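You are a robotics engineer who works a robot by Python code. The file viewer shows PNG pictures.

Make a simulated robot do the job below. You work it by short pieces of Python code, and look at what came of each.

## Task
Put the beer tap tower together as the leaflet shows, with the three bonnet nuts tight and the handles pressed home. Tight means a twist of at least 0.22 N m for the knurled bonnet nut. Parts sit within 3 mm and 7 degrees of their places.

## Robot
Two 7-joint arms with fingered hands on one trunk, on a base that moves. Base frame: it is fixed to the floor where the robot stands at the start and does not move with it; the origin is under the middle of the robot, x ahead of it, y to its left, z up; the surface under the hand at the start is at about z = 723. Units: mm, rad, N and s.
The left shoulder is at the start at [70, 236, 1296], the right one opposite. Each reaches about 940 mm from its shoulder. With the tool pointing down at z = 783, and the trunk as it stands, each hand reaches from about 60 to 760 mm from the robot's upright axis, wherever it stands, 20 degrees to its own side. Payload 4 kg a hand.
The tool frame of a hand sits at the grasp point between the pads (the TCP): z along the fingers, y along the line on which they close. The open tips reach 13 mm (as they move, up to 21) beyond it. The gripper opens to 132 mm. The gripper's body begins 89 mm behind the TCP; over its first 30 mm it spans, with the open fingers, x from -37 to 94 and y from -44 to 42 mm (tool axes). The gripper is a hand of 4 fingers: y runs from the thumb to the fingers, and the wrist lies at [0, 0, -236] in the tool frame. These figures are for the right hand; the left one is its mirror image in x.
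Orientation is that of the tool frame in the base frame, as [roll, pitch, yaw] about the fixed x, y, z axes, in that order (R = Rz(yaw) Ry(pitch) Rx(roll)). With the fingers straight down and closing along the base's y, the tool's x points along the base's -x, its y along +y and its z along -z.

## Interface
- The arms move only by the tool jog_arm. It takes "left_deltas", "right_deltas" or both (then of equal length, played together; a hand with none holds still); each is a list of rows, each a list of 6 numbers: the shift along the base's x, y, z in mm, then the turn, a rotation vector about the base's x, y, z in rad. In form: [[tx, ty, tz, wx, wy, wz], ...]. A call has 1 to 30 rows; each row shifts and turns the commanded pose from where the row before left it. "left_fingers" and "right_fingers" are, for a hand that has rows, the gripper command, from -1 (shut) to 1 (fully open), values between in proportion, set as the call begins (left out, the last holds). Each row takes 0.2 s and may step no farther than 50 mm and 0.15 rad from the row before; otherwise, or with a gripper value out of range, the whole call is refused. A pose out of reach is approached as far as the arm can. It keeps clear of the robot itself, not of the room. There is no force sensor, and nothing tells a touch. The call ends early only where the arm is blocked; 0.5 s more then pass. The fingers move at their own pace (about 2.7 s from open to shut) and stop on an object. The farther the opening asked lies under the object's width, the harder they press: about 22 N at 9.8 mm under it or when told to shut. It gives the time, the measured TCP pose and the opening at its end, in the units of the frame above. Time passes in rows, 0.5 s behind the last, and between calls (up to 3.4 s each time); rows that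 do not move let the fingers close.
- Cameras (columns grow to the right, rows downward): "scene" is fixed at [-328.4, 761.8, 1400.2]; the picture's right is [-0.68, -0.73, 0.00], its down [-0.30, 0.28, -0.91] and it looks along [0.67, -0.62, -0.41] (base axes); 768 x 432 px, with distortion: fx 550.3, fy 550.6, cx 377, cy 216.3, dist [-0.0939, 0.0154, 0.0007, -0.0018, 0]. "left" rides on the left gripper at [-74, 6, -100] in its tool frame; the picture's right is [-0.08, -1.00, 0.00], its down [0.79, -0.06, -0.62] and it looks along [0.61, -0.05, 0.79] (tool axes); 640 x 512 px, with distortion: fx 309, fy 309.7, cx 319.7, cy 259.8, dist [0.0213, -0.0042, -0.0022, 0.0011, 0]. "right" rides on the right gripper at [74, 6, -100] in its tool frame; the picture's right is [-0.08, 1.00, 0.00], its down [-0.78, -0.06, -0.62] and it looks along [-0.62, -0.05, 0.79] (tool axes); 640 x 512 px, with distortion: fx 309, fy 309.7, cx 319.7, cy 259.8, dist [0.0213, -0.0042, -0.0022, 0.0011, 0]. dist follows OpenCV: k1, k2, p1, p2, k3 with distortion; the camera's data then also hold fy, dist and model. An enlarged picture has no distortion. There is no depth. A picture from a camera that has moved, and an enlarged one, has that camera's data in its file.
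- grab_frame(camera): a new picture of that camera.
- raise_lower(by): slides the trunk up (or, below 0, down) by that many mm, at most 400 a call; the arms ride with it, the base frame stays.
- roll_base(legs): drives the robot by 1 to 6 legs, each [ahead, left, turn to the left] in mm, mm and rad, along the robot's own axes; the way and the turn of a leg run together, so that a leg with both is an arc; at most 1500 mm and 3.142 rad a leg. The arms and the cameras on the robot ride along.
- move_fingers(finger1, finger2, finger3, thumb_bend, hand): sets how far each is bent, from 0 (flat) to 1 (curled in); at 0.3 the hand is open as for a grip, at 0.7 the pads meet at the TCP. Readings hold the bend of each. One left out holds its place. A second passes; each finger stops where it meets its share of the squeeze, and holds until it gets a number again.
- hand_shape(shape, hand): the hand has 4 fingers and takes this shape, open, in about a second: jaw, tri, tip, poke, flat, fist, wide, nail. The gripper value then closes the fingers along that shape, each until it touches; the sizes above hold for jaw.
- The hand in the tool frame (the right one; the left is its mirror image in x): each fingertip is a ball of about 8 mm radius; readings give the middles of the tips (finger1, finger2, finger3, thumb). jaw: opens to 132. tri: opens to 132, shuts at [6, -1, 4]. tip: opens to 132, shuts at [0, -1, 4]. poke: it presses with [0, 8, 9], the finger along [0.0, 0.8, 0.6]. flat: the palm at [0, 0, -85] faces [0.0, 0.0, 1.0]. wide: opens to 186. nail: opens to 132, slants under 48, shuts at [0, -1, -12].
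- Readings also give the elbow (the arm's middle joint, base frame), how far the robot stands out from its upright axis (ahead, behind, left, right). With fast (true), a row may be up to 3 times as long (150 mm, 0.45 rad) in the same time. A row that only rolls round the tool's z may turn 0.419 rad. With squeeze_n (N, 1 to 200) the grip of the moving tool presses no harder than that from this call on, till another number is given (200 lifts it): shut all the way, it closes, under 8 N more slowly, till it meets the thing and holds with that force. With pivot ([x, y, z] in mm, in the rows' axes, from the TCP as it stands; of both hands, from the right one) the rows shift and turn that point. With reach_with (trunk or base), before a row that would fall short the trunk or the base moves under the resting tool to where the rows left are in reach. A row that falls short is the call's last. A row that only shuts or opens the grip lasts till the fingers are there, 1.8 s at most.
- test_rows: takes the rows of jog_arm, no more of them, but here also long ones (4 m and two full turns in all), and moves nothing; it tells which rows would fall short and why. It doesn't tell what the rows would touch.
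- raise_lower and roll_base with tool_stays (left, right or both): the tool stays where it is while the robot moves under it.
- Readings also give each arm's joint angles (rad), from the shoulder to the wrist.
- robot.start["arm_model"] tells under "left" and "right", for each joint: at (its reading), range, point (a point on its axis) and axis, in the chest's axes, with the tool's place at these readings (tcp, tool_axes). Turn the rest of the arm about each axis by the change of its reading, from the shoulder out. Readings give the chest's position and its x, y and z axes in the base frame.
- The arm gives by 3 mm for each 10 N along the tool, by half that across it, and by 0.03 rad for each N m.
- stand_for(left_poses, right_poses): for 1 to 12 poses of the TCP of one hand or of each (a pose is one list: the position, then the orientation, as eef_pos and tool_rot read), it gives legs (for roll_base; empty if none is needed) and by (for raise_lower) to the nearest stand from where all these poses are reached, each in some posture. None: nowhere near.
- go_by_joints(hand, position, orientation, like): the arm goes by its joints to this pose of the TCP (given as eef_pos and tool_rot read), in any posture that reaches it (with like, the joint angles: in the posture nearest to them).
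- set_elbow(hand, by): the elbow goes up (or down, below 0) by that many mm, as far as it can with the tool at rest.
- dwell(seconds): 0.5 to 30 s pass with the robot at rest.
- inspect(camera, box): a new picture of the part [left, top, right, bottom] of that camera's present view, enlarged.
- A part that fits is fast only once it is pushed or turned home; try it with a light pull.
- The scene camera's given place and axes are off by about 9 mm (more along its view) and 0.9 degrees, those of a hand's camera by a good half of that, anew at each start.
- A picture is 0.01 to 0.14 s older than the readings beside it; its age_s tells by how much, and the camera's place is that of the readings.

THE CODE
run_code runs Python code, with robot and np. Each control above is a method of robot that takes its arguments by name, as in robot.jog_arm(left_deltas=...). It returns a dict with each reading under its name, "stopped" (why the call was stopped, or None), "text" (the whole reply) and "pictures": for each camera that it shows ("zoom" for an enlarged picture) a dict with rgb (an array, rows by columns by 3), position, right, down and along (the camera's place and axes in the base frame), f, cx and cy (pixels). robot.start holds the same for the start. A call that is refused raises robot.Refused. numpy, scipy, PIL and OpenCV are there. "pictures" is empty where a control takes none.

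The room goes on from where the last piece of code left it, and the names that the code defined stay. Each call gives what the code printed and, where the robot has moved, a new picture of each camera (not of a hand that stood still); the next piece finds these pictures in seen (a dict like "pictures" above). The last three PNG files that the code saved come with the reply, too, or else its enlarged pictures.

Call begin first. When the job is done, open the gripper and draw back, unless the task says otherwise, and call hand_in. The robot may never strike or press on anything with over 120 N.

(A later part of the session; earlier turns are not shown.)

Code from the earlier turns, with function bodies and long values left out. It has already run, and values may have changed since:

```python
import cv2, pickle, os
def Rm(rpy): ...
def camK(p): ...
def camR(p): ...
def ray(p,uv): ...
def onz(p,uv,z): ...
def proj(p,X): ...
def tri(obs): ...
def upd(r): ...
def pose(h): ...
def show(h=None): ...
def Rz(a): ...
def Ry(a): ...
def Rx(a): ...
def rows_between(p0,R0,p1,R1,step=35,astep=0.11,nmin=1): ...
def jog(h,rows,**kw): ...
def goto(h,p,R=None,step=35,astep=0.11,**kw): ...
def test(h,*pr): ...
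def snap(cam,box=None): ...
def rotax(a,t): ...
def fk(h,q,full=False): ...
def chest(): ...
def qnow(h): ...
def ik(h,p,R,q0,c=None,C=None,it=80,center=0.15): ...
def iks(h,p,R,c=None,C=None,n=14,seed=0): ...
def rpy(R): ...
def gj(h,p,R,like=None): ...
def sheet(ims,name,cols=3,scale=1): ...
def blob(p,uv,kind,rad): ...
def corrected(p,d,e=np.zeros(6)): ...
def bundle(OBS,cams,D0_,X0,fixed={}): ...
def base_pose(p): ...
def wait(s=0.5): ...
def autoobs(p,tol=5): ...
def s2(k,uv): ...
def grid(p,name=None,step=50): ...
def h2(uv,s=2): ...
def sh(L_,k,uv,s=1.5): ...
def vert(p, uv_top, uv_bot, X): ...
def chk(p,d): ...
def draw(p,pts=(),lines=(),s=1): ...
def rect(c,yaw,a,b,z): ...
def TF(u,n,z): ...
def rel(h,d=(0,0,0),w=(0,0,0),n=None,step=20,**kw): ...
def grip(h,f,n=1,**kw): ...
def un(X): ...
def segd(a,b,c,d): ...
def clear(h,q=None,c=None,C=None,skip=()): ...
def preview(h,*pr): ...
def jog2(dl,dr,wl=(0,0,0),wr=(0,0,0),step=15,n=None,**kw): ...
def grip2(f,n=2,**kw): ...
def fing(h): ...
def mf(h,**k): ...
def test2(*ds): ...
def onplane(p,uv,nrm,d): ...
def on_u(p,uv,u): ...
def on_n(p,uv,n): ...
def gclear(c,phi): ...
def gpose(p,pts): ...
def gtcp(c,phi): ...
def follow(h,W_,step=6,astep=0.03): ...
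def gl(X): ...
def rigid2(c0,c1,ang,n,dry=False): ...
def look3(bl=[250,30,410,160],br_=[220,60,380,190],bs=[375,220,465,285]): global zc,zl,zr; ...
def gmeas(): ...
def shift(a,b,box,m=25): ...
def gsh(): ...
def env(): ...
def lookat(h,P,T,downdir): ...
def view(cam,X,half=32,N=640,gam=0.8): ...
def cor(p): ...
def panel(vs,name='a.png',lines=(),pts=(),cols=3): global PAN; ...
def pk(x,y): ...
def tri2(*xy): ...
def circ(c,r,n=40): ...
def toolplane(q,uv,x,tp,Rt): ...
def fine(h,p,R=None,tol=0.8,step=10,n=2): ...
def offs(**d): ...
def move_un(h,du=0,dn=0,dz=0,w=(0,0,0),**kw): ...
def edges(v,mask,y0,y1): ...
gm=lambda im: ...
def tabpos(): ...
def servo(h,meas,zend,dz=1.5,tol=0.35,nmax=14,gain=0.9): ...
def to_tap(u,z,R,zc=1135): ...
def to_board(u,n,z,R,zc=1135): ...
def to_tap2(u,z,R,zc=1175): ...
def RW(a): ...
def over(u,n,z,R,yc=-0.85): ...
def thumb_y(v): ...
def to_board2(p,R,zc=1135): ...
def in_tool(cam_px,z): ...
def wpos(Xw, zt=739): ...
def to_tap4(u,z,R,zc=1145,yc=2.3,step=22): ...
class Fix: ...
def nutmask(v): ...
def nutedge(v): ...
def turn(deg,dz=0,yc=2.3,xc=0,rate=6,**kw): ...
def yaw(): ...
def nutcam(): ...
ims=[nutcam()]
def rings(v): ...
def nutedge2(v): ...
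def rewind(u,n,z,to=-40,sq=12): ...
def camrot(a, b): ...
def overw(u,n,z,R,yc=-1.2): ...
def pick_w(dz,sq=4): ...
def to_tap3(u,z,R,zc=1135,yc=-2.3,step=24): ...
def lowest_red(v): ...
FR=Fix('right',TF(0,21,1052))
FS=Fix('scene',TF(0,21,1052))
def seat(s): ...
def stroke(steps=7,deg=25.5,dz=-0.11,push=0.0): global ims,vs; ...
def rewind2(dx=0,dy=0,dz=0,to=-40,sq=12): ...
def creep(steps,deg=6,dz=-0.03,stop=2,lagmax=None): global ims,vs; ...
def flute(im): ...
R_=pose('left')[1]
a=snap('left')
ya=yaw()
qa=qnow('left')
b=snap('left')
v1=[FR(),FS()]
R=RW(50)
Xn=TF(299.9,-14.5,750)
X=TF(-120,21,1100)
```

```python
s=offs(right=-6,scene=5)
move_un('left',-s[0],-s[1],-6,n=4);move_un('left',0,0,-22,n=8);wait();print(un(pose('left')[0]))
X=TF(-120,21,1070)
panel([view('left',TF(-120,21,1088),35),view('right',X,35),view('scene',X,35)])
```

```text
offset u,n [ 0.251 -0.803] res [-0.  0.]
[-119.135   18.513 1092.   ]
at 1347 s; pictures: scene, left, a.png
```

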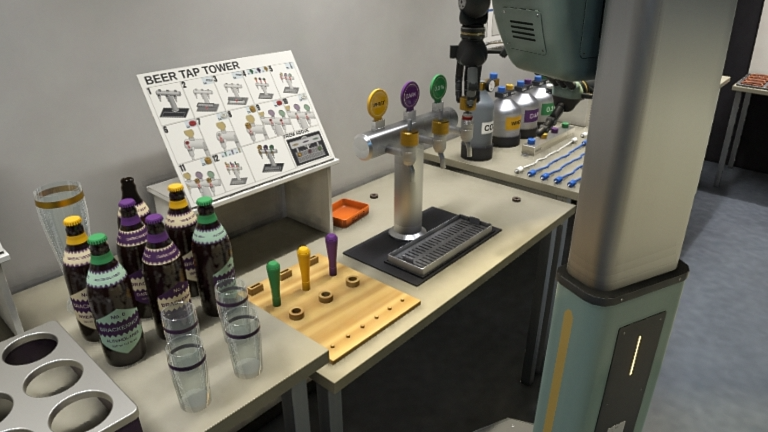

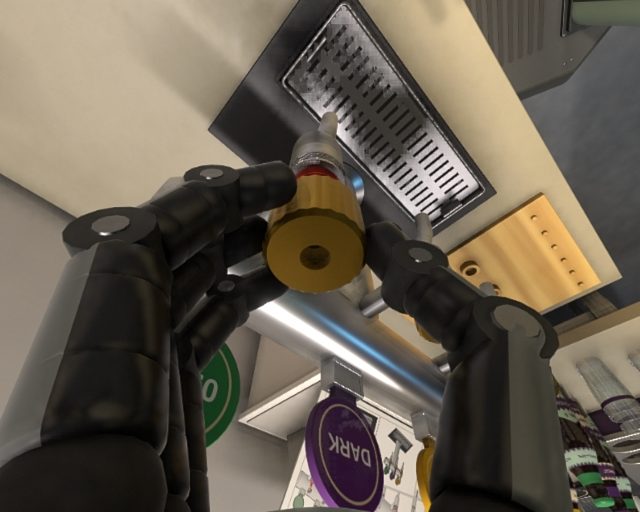

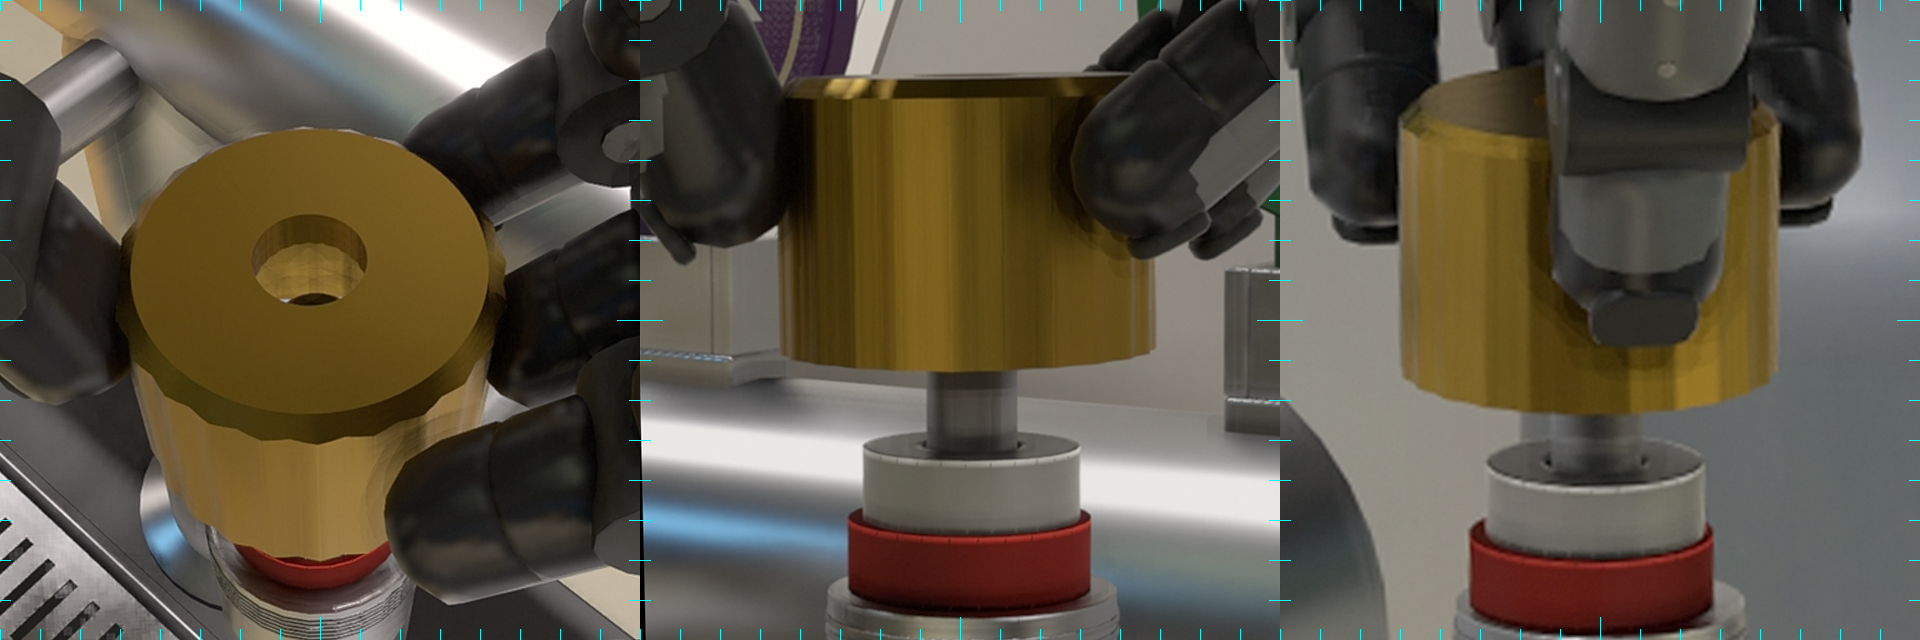

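```python
s=offs(right=-5.5,scene=-9)
move_un('left',-s[0],-s[1],-3,n=3);move_un('left',0,0,-19,n=12);wait();print(un(pose('left')[0]));fing('left')
FR=Fix('right',TF(-120,21,1052));FS=Fix('scene',TF(-120,21,1052))
panel([view('left',TF(-120,21,1070),35),FR(),FS()])
```

```text
offset u,n [1.06  0.497] res [0. 0.]
[-121.319   19.314 1069.   ]
left jaw gap 31.4 bend [0.65, 0.58, 0.64, 0.6] tips [[-22.6, 16.7, 2.7], [-0.3, 27.1, 4.9], [22.7, 18.2, 4.4], [-0.4, -25.6, 3.9]]
at 1351 s; pictures: scene, left, a.png
```

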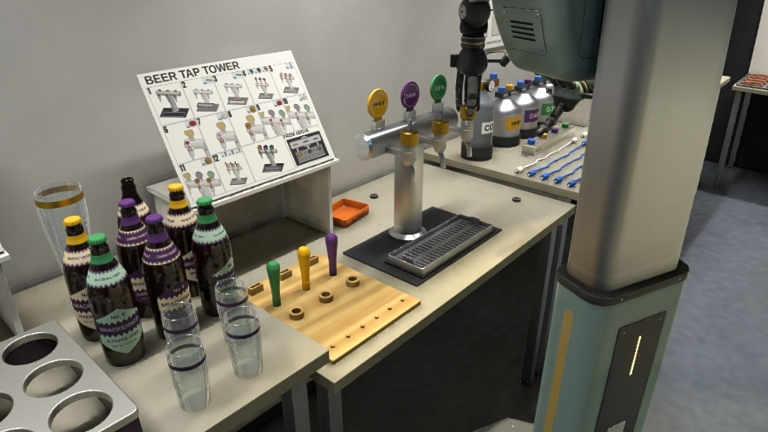

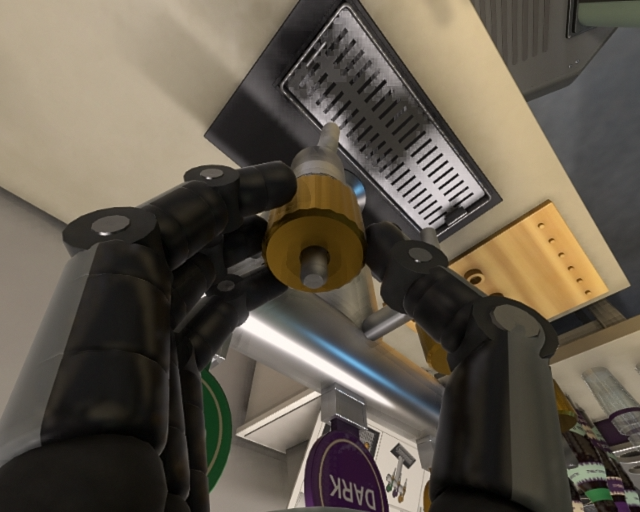

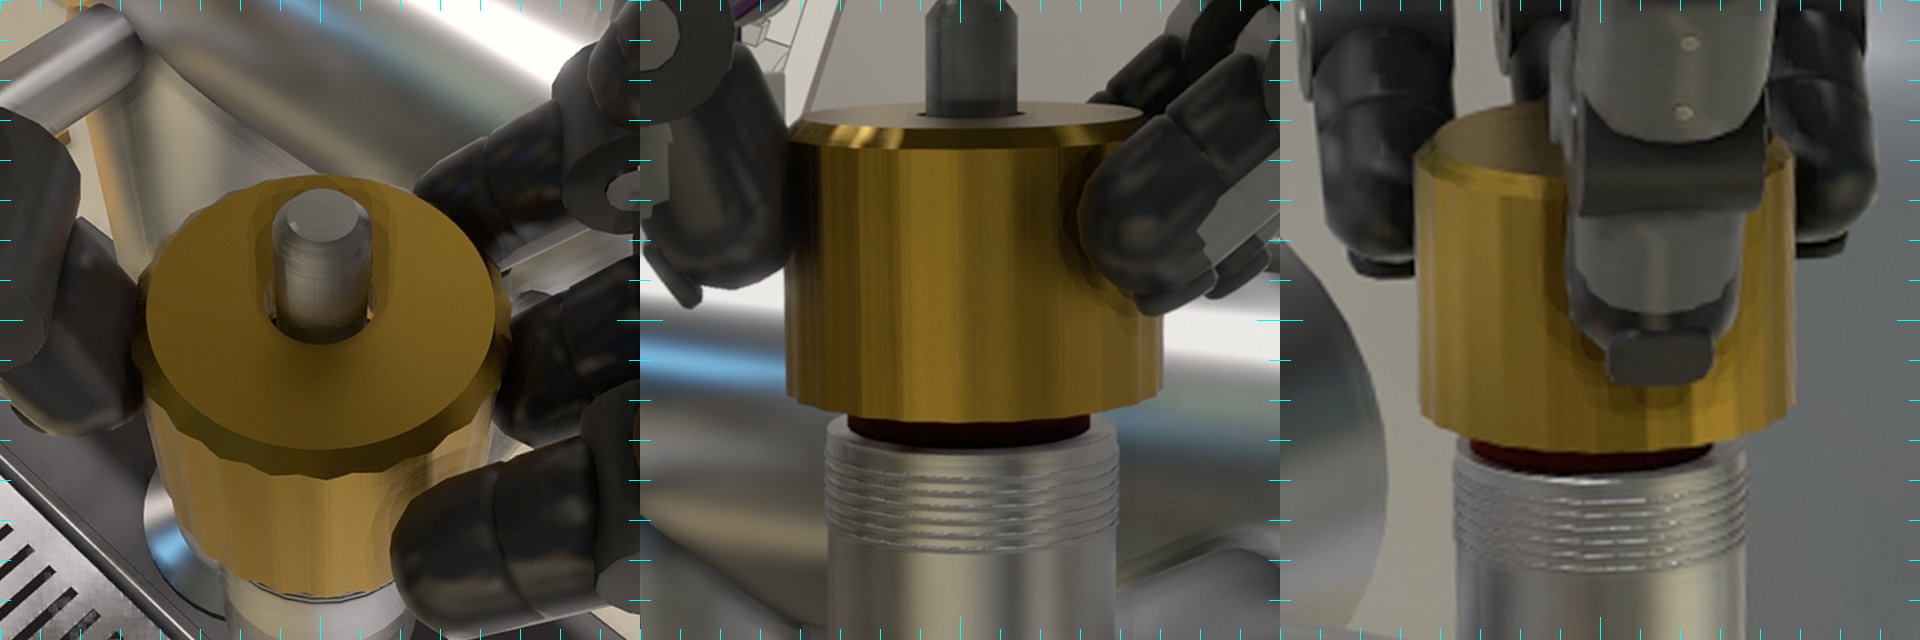

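```python
s=offs(right=2,scene=6)
seat(s)
```

```text
offset u,n [-0.552 -0.428] res [ 0. -0.]
1040.84
[-118.8   19.7 1066.5] 1038.22
[-120.    19.6 1065.1] 1036.8
[-120.1   19.1 1063.5] 1035.38
[-120.9   20.  1062.8] 1033.84
[-120.4   20.2 1061.2] 1032.42
[-120.3   20.2 1061.1] 1032.31
[-119.1   18.9 1059.4] 1031.11
[-119.    18.9 1059. ] 1031.11
[-120.7   19.  1058.5] 1031.11
left jaw gap 31.5 bend [0.65, 0.58, 0.64, 0.6] tips [[-22.6, 16.7, 2.7], [-0.3, 27.1, 4.9], [22.7, 18.2, 4.4], [-0.4, -25.1, 2.4]]
at 1356 s; pictures: scene, left, a.png
```

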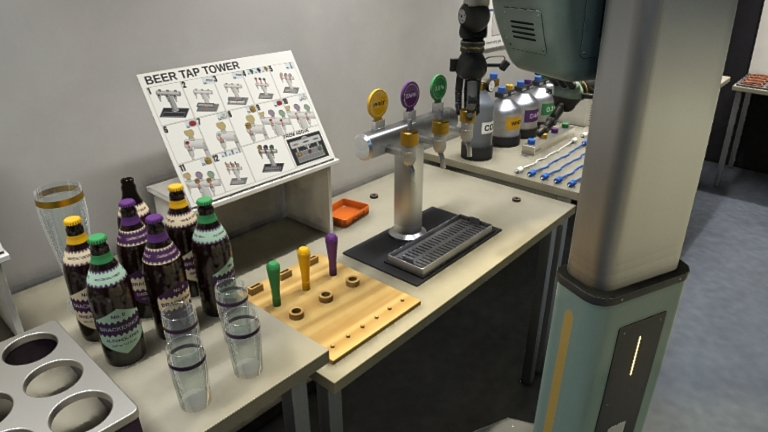

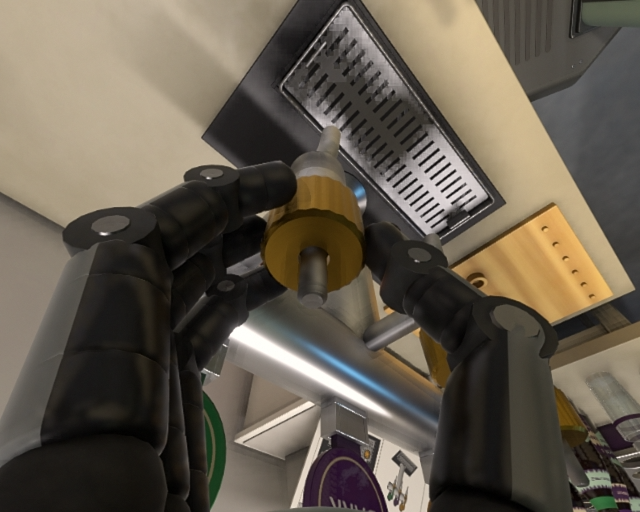

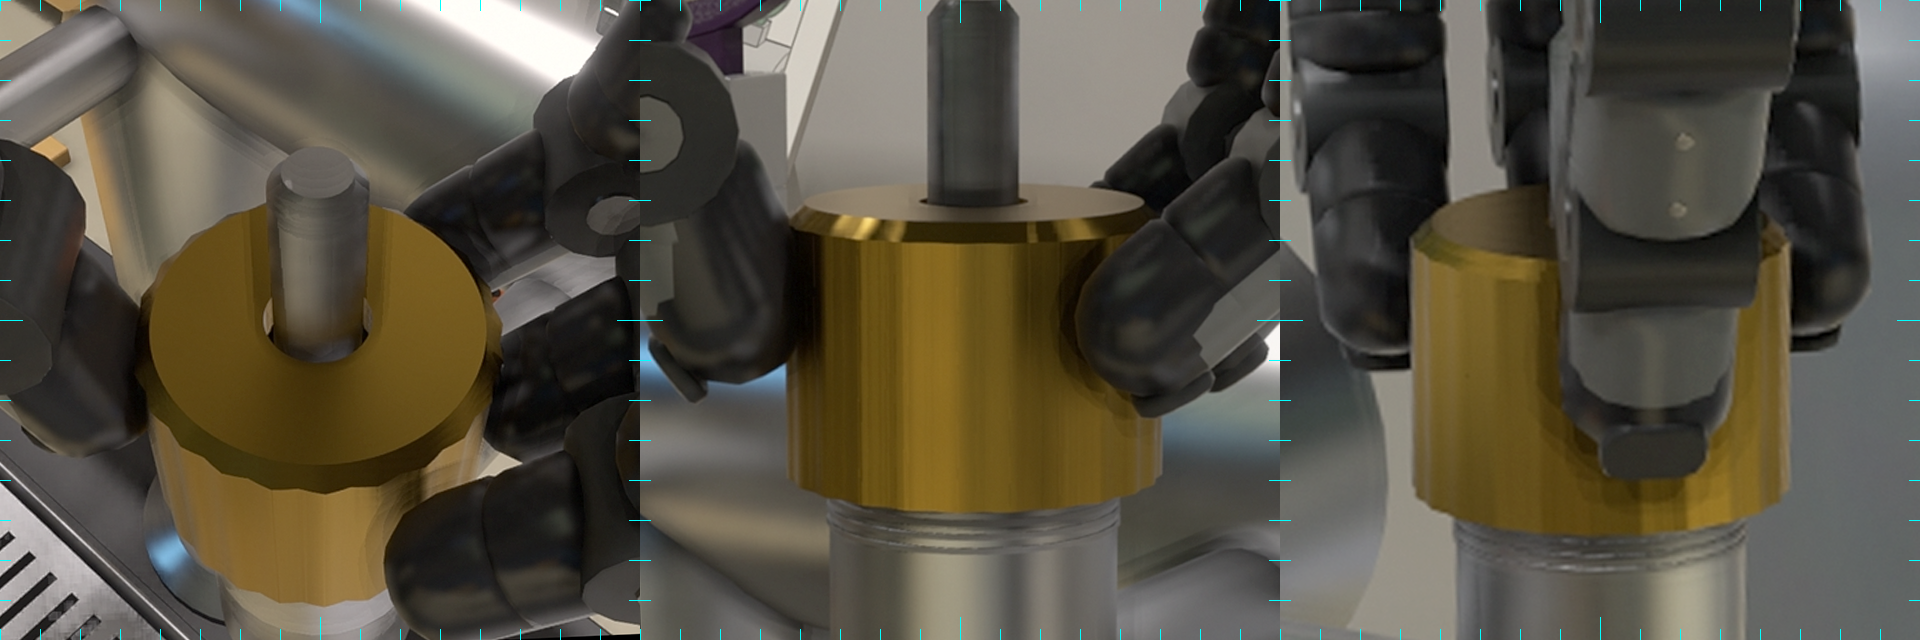

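```python
def rewind3(dz=0,to=-40,sq=12):
    grip('left',-0.15,3)
    turn(to-yaw(),rate=18)
    if dz: move_un('left',0,0,dz,n=1)
    wait();f=flute(nutcam());dx=float(np.clip((f[1][1]-152)/9.7*0.7,-1.5,1.5));dy=float(np.clip((316-f[1][0])/12.*0.6,-1,1))
    R_=pose('left')[1];d=R_[:,0]*dx+R_[:,1]*dy;print('open',f,round(dx,1),round(dy,1))
    if np.linalg.norm(d)>0.5: rel('left',d,n=1)
    jog('left',[[0]*6]*2,f=-0.35,squeeze_n=sq);jog('left',[[0]*6]*3,f=-1);r=wait();print(un(pose('left')[0]),r['left_fingertips'],flute(nutcam()))
print(flute(nutcam()))
ok=stroke()
for k in range(4):
    if not ok: break
    rewind3(dz=1.8 if k==0 else 0)
    ok=stroke(dz=-0.12,push=0.6 if k==0 else 0)
```

```text
(17.2, (314, 169), 5.0)
[(-39.8, 1031.0, 17.2), (-14.4, 1030.74, -0.5), (11.1, 1030.57, -0.5), (36.4, 1030.39, 0.7), (61.9, 1029.94, -1.2), (87.4, 1030.15, -0.2), (112.8, 1030.29, -0.5), (138.7, 1030.08, 0.5)] [(31, 'cam', 'badgeR'), (32, 'palm', 'badgeR')]
left gap 56.1 bend [0.53, 0.53, 0.53, 0.53] tips [[-22.6, 36.1, 5.4], [-0.4, 36.5, 5.5], [23.2, 36.0, 4.3], [0.3, -36.1, 2.4]] pos [516.9, -347.9, 1057.2]
open (13.0, (310, 165), 5.0) 0.9 0.3
[-119.483   20.088 1058.7  ] [[-22.7, 14.4, 6.1], [-0.1, 28.6, 5.4], [23.6, 17.0, 4.8], [-0.2, -24.9, 4.6]] (15.9, (318, 160), 5.0)
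[(-40.0, 1030.2, 15.9), (-14.6, 1030.15, 1.0), (10.9, 1029.93, 0.0), (36.3, 1029.8, -1.7), (61.8, 1029.81, 0.0), (87.3, 1029.54, -1.3), (112.8, 1029.6, -0.5), (138.4, 1029.47, -0.7)] [(30, 'cam', 'badgeR'), (31, 'palm', 'badgeR')]
left gap 56.0 bend [0.53, 0.52, 0.53, 0.53] tips [[-23.1, 35.8, 5.2], [-0.5, 38.2, 6.7], [23.0, 36.2, 4.9], [-1.0, -37.6, 3.7]] pos [517.8, -346.0, 1058.0]
open (19.2, (326, 153), 5.0) 0.1 -0.5
[-119.464   19.889 1057.6  ] [[-23.1, 13.3, 5.7], [-0.1, 27.8, 5.1], [23.2, 15.5, 5.7], [0.1, -26.1, 4.0]] (17.1, (322, 156), 5.0)
SLIP? None
[(-40.0, 1029.5, 17.1), (-14.6, 1029.51, -0.5), (11.4, 1029.38, -0.7), (36.6, 1028.89, -0.5), (62.2, 1029.0, -0.2), (87.5, 1029.11, -0.5), (112.9, 1028.84, 8.0)] [(31, 'palm', 'badgeR'), (41, 'cam', 'badgeM')]
at 1402 s; pictures: scene, left, a.png
```

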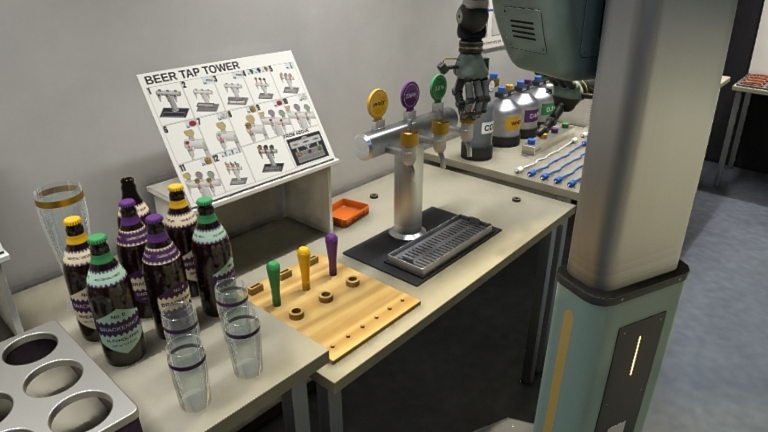

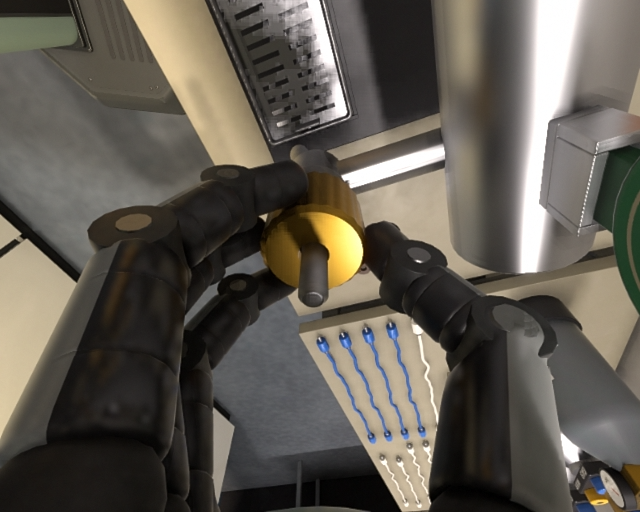

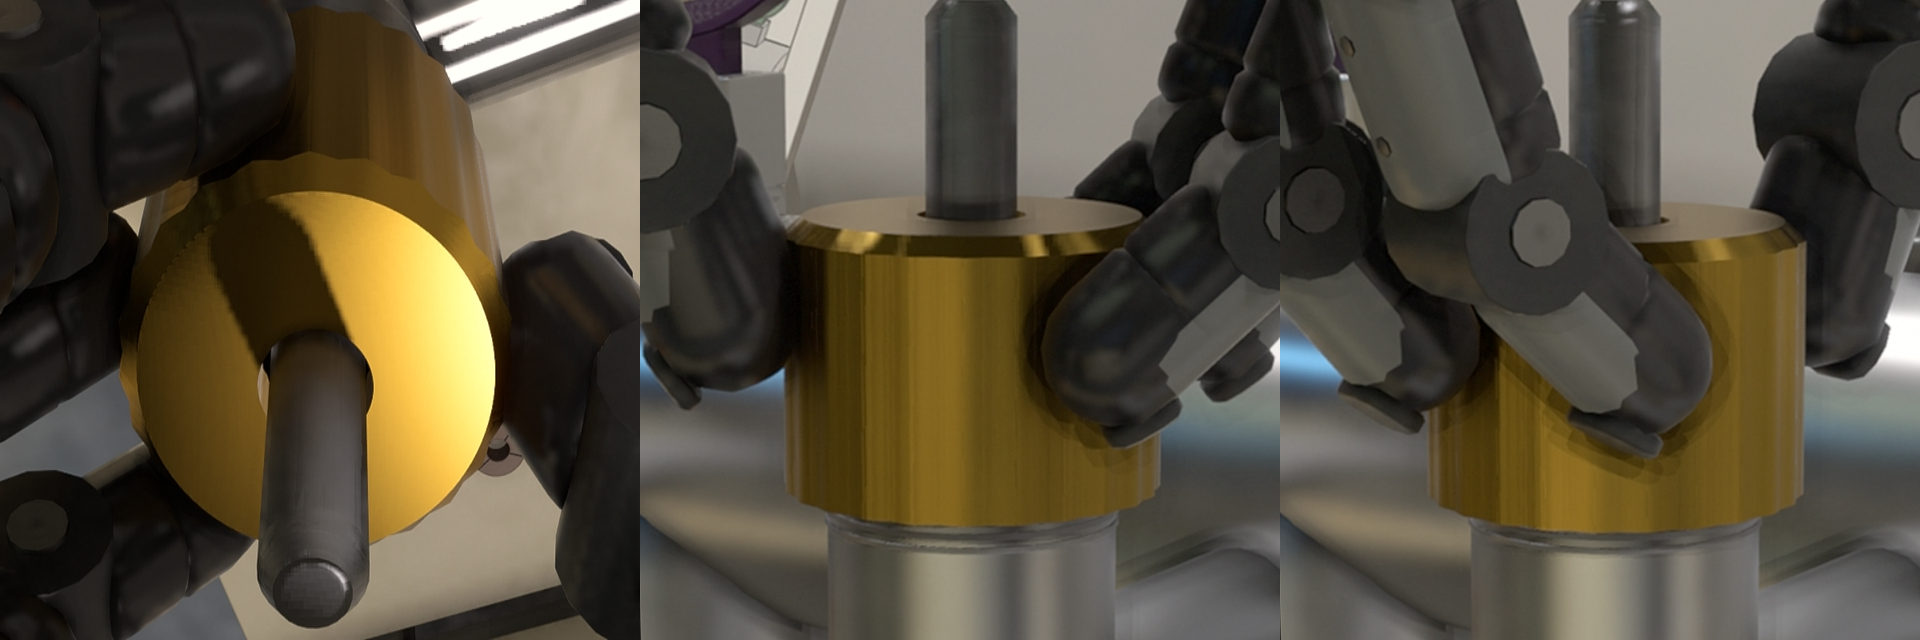

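```python
for k in range(2):
    rewind3()
    ok=stroke(dz=-0.12)
    if not ok: break
```

```text
left gap 56.4 bend [0.53, 0.52, 0.53, 0.53] tips [[-23.0, 37.0, 5.1], [0.0, 37.3, 6.0], [22.7, 35.3, 4.9], [0.0, -38.0, 4.5]] pos [517.7, -345.0, 1057.5]
open (0.2, (314, 148), 5.0) -0.3 0.1
[-119.006   21.438 1057.4  ] [[-22.5, 14.9, 5.5], [0.6, 28.4, 5.2], [22.5, 11.4, 7.7], [0.3, -26.9, 2.4]] (3.7, (326, 139), 5.0)
SLIP? None
[(-39.8, 1028.99, 3.7), (-14.7, 1028.85, -2.1), (10.7, 1028.73, 0.0), (36.4, 1028.75, -0.5), (62.2, 1028.47, 0.1), (87.5, 1028.32, 0.0), (113.2, 1027.87, -5.1)] [(32, 'palm', 'badgeR'), (42, 'cam', 'badgeM')]
at 1418 s; pictures: scene, a.png
```

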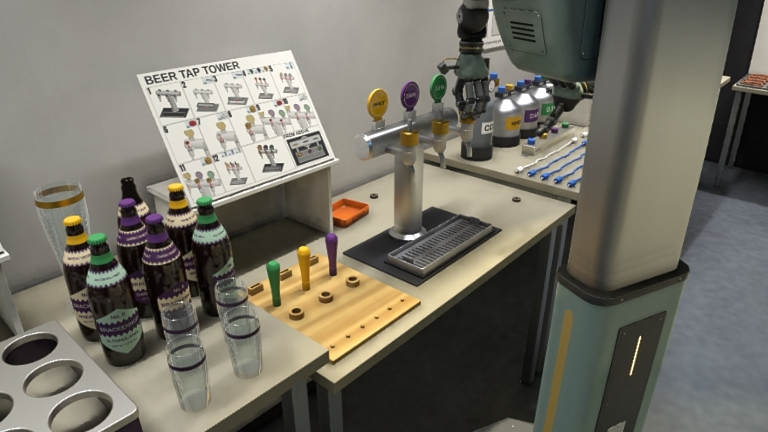

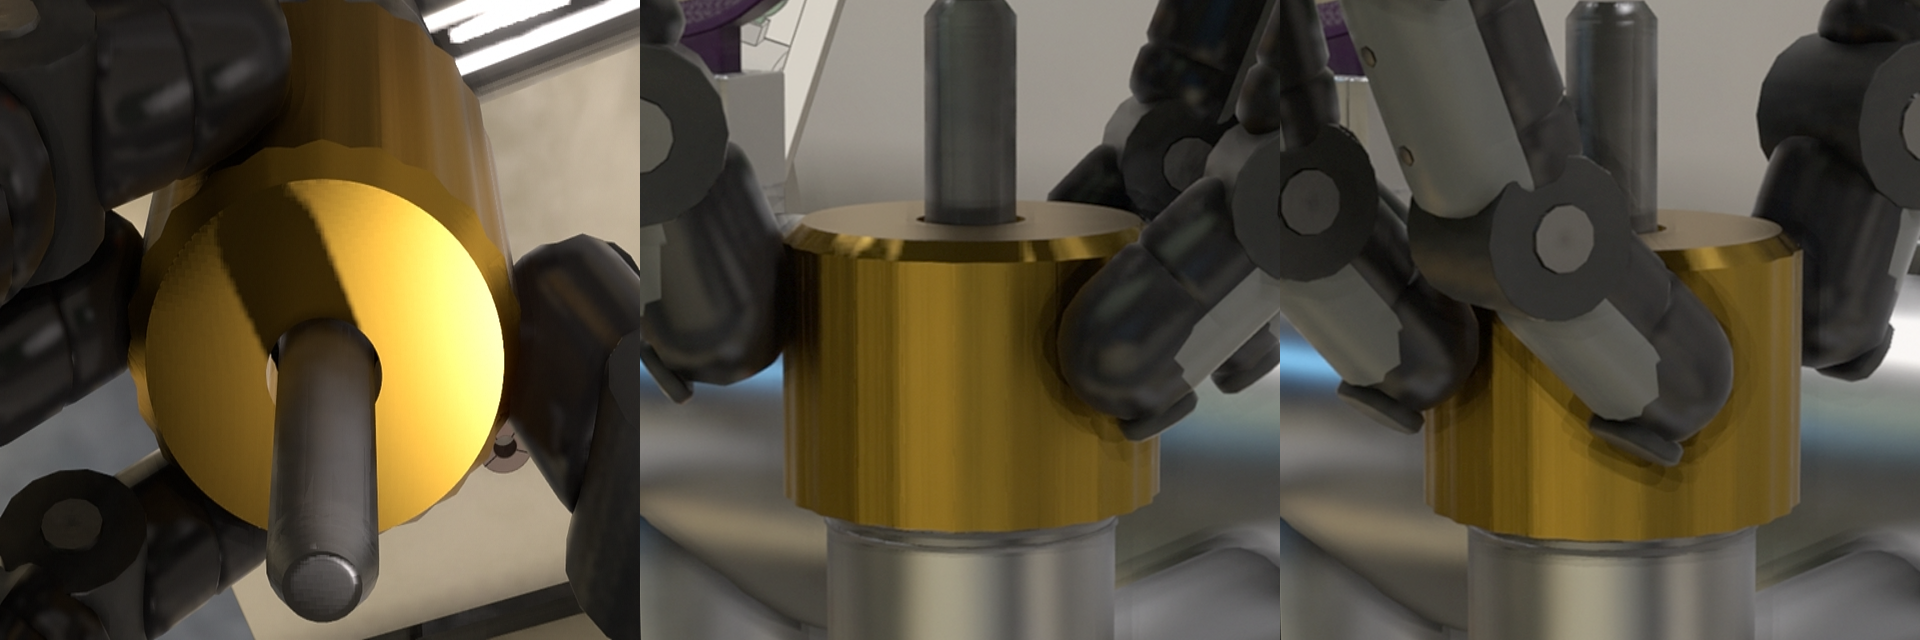

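```python
for k in range(2):
    rewind3(dz=-0.8 if k==0 else 0)
    ok=stroke(steps=6,deg=27,dz=-0.12)
    if not ok: break
```

```text
left gap 57.3 bend [0.53, 0.52, 0.53, 0.53] tips [[-22.8, 36.6, 5.5], [-0.8, 36.4, 4.7], [22.2, 35.7, 5.2], [-0.3, -39.1, 2.7]] pos [517.3, -345.8, 1058.4]
open (0.7, (314, 155), 5.0) 0.2 0.1
[-119.078   21.13  1056.1  ] [[-23.2, 15.3, 5.3], [0.3, 27.7, 5.5], [24.1, 11.9, 7.0], [0.1, -27.1, 3.1]] (4.9, (330, 137), 5.0)
[(-39.8, 1028.25, 4.9), (-13.1, 1028.13, -1.8), (14.0, 1028.15, 0.6), (41.1, 1027.91, -1.1), (68.1, 1027.79, -0.5), (95.3, 1027.34, -0.5), (122.0, 1027.54, 0.0)] [(31, 'palm', 'badgeR'), (37, 'cam', 'badgeM')]
left gap 57.3 bend [0.53, 0.52, 0.53, 0.53] tips [[-23.2, 35.4, 5.2], [0.3, 36.3, 5.0], [23.1, 36.1, 4.6], [0.0, -37.9, 3.4]] pos [517.8, -346.4, 1057.0]
open (14.5, (310, 133), 5.0) -1.4 0.3
[-121.657   20.789 1056.8  ] [[-23.2, 9.5, 6.7], [-0.3, 29.1, 5.4], [22.9, 17.0, 4.8], [0.8, -28.0, 3.5]] (16.7, (326, 164), 4.93)
[(-40.3, 1027.64, 16.7), (-13.3, 1027.31, 0.5), (13.9, 1027.37, -2.1), (40.9, 1026.86, -0.5), (67.6, 1026.85, 0.0), (94.9, 1026.84, -1.2), (121.7, 1026.88, -1.0)] [(31, 'palm', 'badgeR'), (37, 'cam', 'badgeM')]
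at 1452 s; pictures: scene, left, a.png
```

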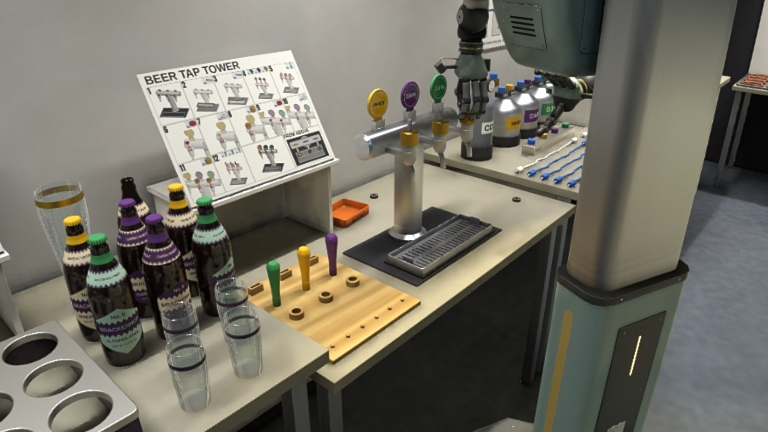

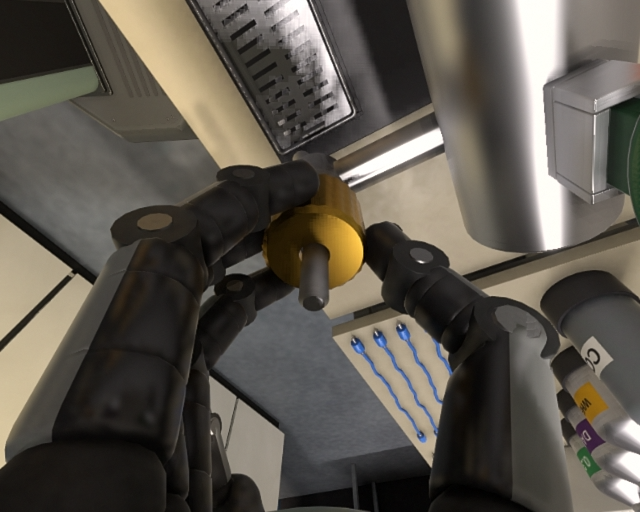

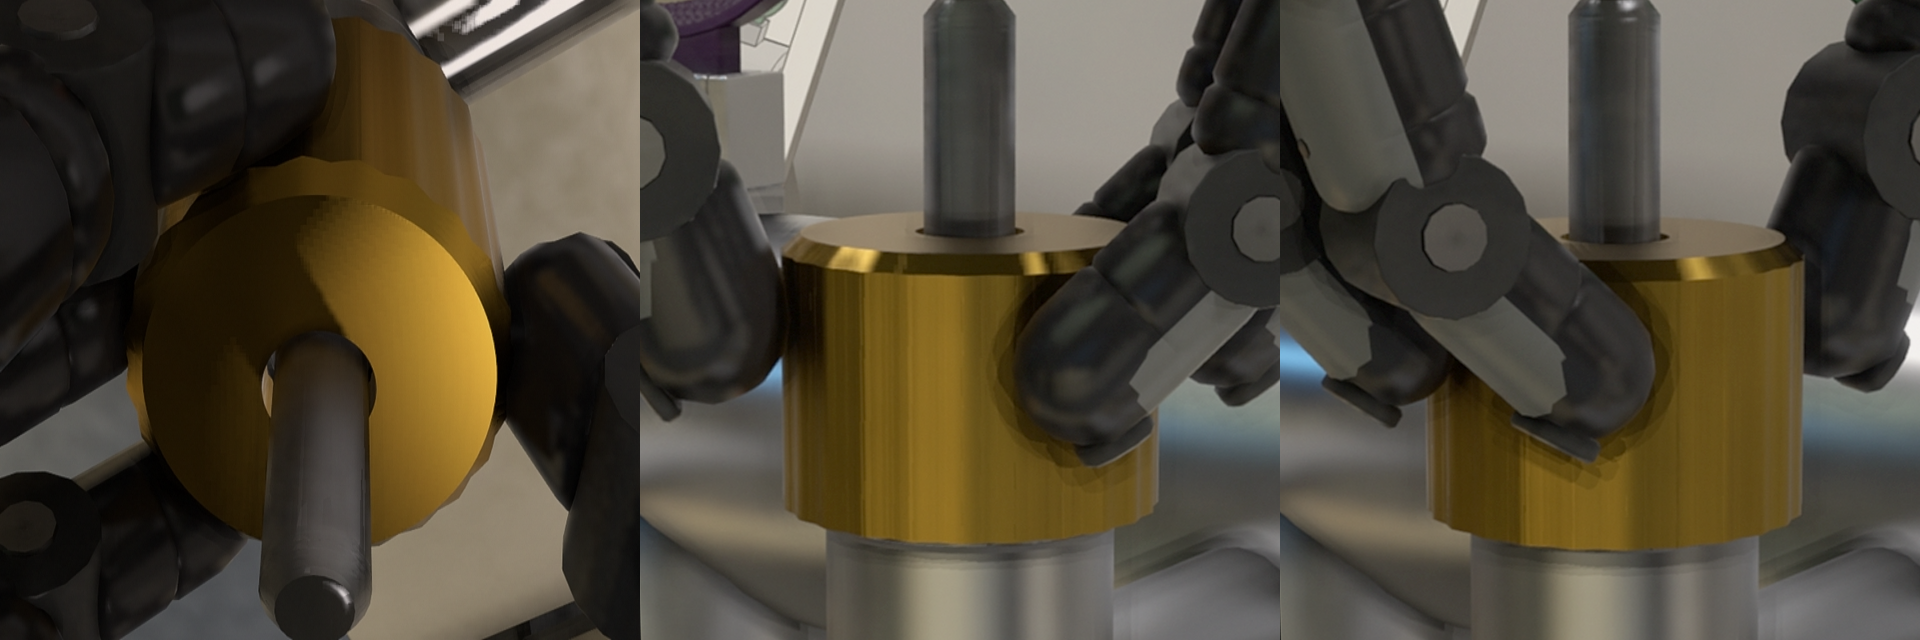

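```python
import inspect as _ins
print(pose('left'), yaw())
```

```text
(array([ 516.9, -343.7, 1057.4]), array([[-0.444, -0.896, -0.003],
       [-0.896,  0.444,  0.009],
       [-0.007,  0.007, -1.   ]])) 121.7
at 1452 s; pictures: none, as the robot has not moved
```

```python
rewind3()
grip('left',-1,3,squeeze_n=18);wait()
print(creep(28,deg=5,dz=0,lagmax=0.95))
```

```text
left gap 57.2 bend [0.53, 0.52, 0.53, 0.53] tips [[-23.6, 35.8, 5.1], [-0.2, 37.9, 4.5], [23.3, 35.5, 4.4], [-0.4, -37.4, 3.6]] pos [516.3, -348.0, 1057.0]
open (5.4, (318, 155), 5.0) 0.2 -0.1
[-120.205   19.217 1057.   ] [[-23.0, 13.5, 4.7], [0.0, 28.0, 4.9], [23.4, 17.8, 5.3], [0.3, -25.7, 3.6]] (6.4, (318, 159), 4.95)
left gap 28.7 bend [0.68, 0.58, 0.65, 0.6] tips [[-22.6, 12.1, 5.3], [0.1, 28.0, 4.6], [23.4, 17.8, 5.3], [0.3, -25.7, 3.6]] pos [513.2, -344.5, 1056.9]
-35 e1026.92 s-1.7 lag0.3; -30 e1026.87 s-0.5 lag0.1; -25 e1026.69 s0.2 lag0.0; -20 e1026.64 s0.5 lag0.2; -15 e1026.56 s0.0 lag0.1; -10 e1026.60 s-0.5 lag0.3; -5 e1026.58 s0.0 lag0.4; -0 e1026.62 s-0.5 lag0.3; 5 e1026.50 s-1.0 lag0.2; 10 e1026.43 s0.0 lag0.3; 15 e1026.60 s-0.5 lag0.2; 20 e1026.58 s-0.5 lag0.4; 25 e1026.57 s-1.0 lag0.3; 30 e1026.41 s-1.7 lag0.2; 35 e1026.73 s-3.3 lag0.4; 40 e1026.32 s-1.0 lag0.6; 44 e1026.35 s-0.5 lag0.7; 50 e1026.38 s-1.0 lag0.6; 55 e1026.59 s-3.0 lag0.6; 60 e1026.53 s-1.5 lag0.4; 65 e1026.43 s-1.5 lag0.6; 69 e1026.23 s-1.9 lag0.8; 74 e1026.59 s-8.0 lag1.0; 79 e1026.41 s6.4 lag0.8; 84 e1026.28 s-2.7 lag0.7; 89 e1026.64 s-1.5 lag0.9; 94 e1026.58 s-1.0 lag0.8; 99 e1026.41 s-1.5 lag1.1
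lag hand 140 slip -29.2
lag
at 1482 s; pictures: scene, left, a.png
```

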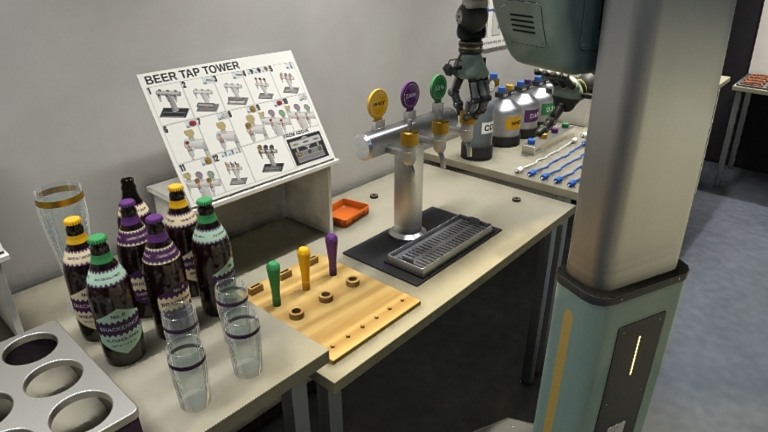

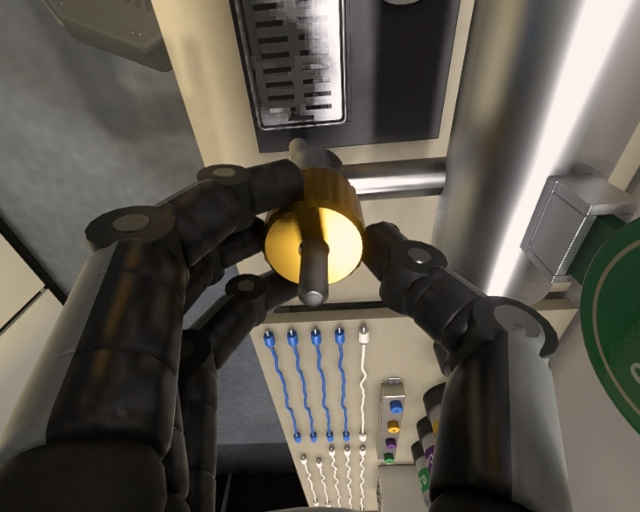

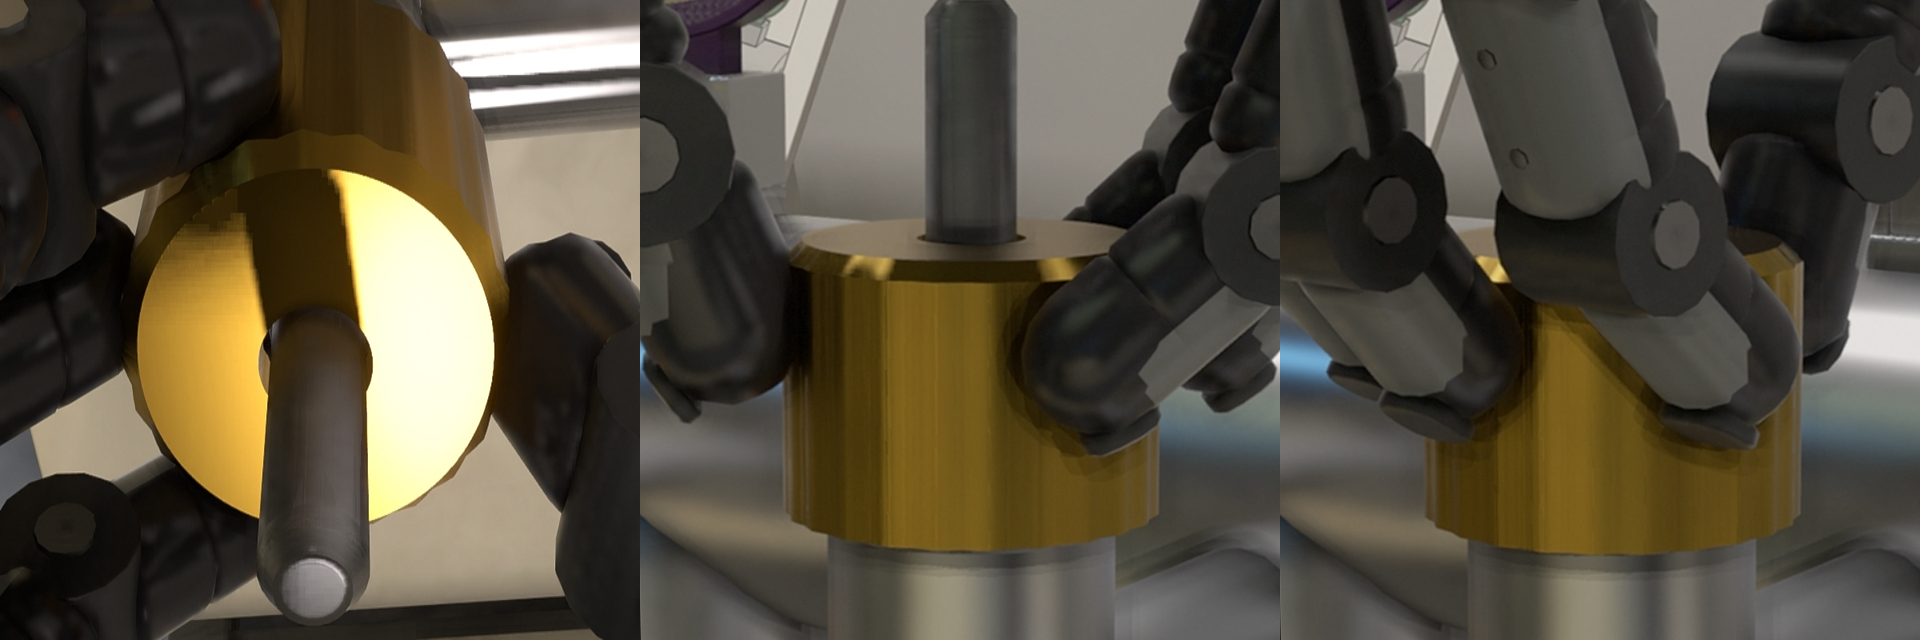

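```python
qa=qnow('left');ya=yaw()
r=grip('left',-0.15,3);wait()
qb=qnow('left');print(qb-qa,(qb-qa)[6]/0.03,ya,yaw())
print(nutedge2(FR()))
panel([FR(),FS()])
```

```text
left gap 56.8 bend [0.53, 0.53, 0.53, 0.53] tips [[-22.4, 36.6, 5.5], [0.5, 37.0, 5.3], [22.9, 35.8, 4.7], [-0.5, -38.6, 3.4]] pos [516.5, -345.9, 1056.5]
[ 0.003  0.    -0.002  0.     0.004  0.004 -0.015] -0.5000000000000004 99.1 100.0
1026.31
at 1485 s; pictures: scene, left, a.png
```

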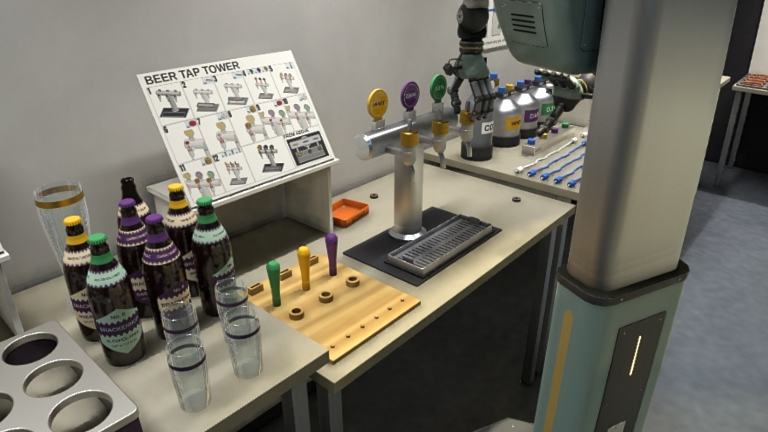

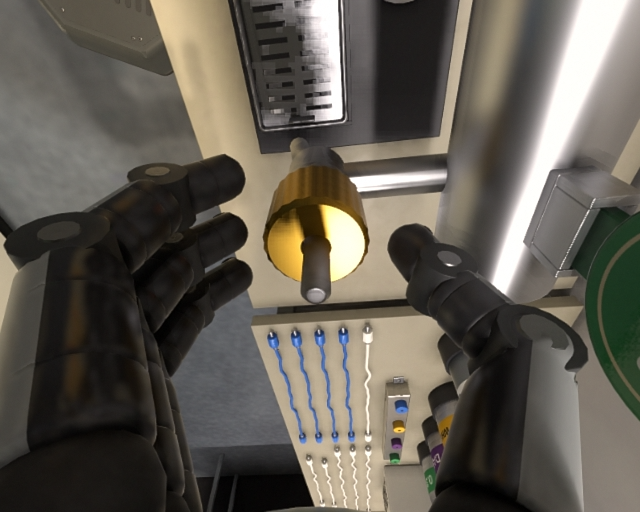

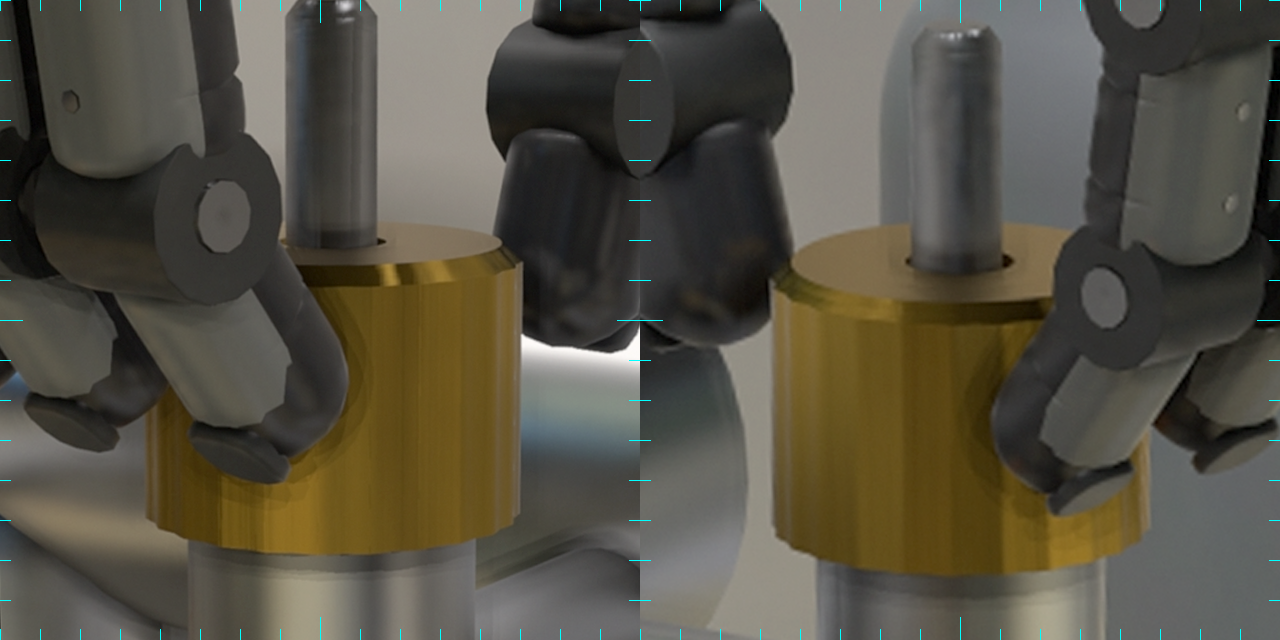

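```python
rewind3(to=-20,sq=12)
print(creep(6,deg=5,dz=0,stop=5))
qa=qnow('left');ya=yaw()
r=grip('left',-0.15,3);wait()
qb=qnow('left');print(qb-qa,(qb-qa)[6]/0.03,ya,yaw(),nutedge2(FR()))
```

```text
left gap 56.8 bend [0.53, 0.53, 0.53, 0.53] tips [[-22.4, 36.6, 5.5], [0.5, 37.0, 5.3], [22.9, 35.8, 4.7], [-0.5, -38.6, 3.4]] pos [516.4, -345.8, 1056.5]
open (11.7, (314, 148), 5.0) -0.3 0.1
[-119.218   19.409 1056.5  ] [[-22.7, 12.6, 4.6], [0.5, 29.2, 5.0], [23.4, 17.3, 4.5], [0.7, -25.5, 2.4]] (11.9, (318, 153), 5.0)
-15 e1026.29 s-6.5 lag0.4; -10 e1026.41 s-6.7 lag0.6; -5 e1026.36 s-4.8 lag0.4; -0 e1026.42 s-5.7 lag0.5; 4 e1026.31 s-4.8 lag0.9; 9 e1026.43 s-5.5 lag0.9
slips hand 30 slip -34.0
slips
left gap 56.7 bend [0.53, 0.52, 0.53, 0.53] tips [[-22.5, 36.7, 4.9], [-0.4, 36.9, 4.7], [22.9, 35.8, 5.1], [-0.1, -37.5, 2.7]] pos [517.2, -343.8, 1057.0]
[ 0.002  0.     0.     0.     0.004  0.002 -0.011] -0.3666666666666633 9.4 10.1 1026.43
at 1498 s; pictures: scene, left, a.png
```

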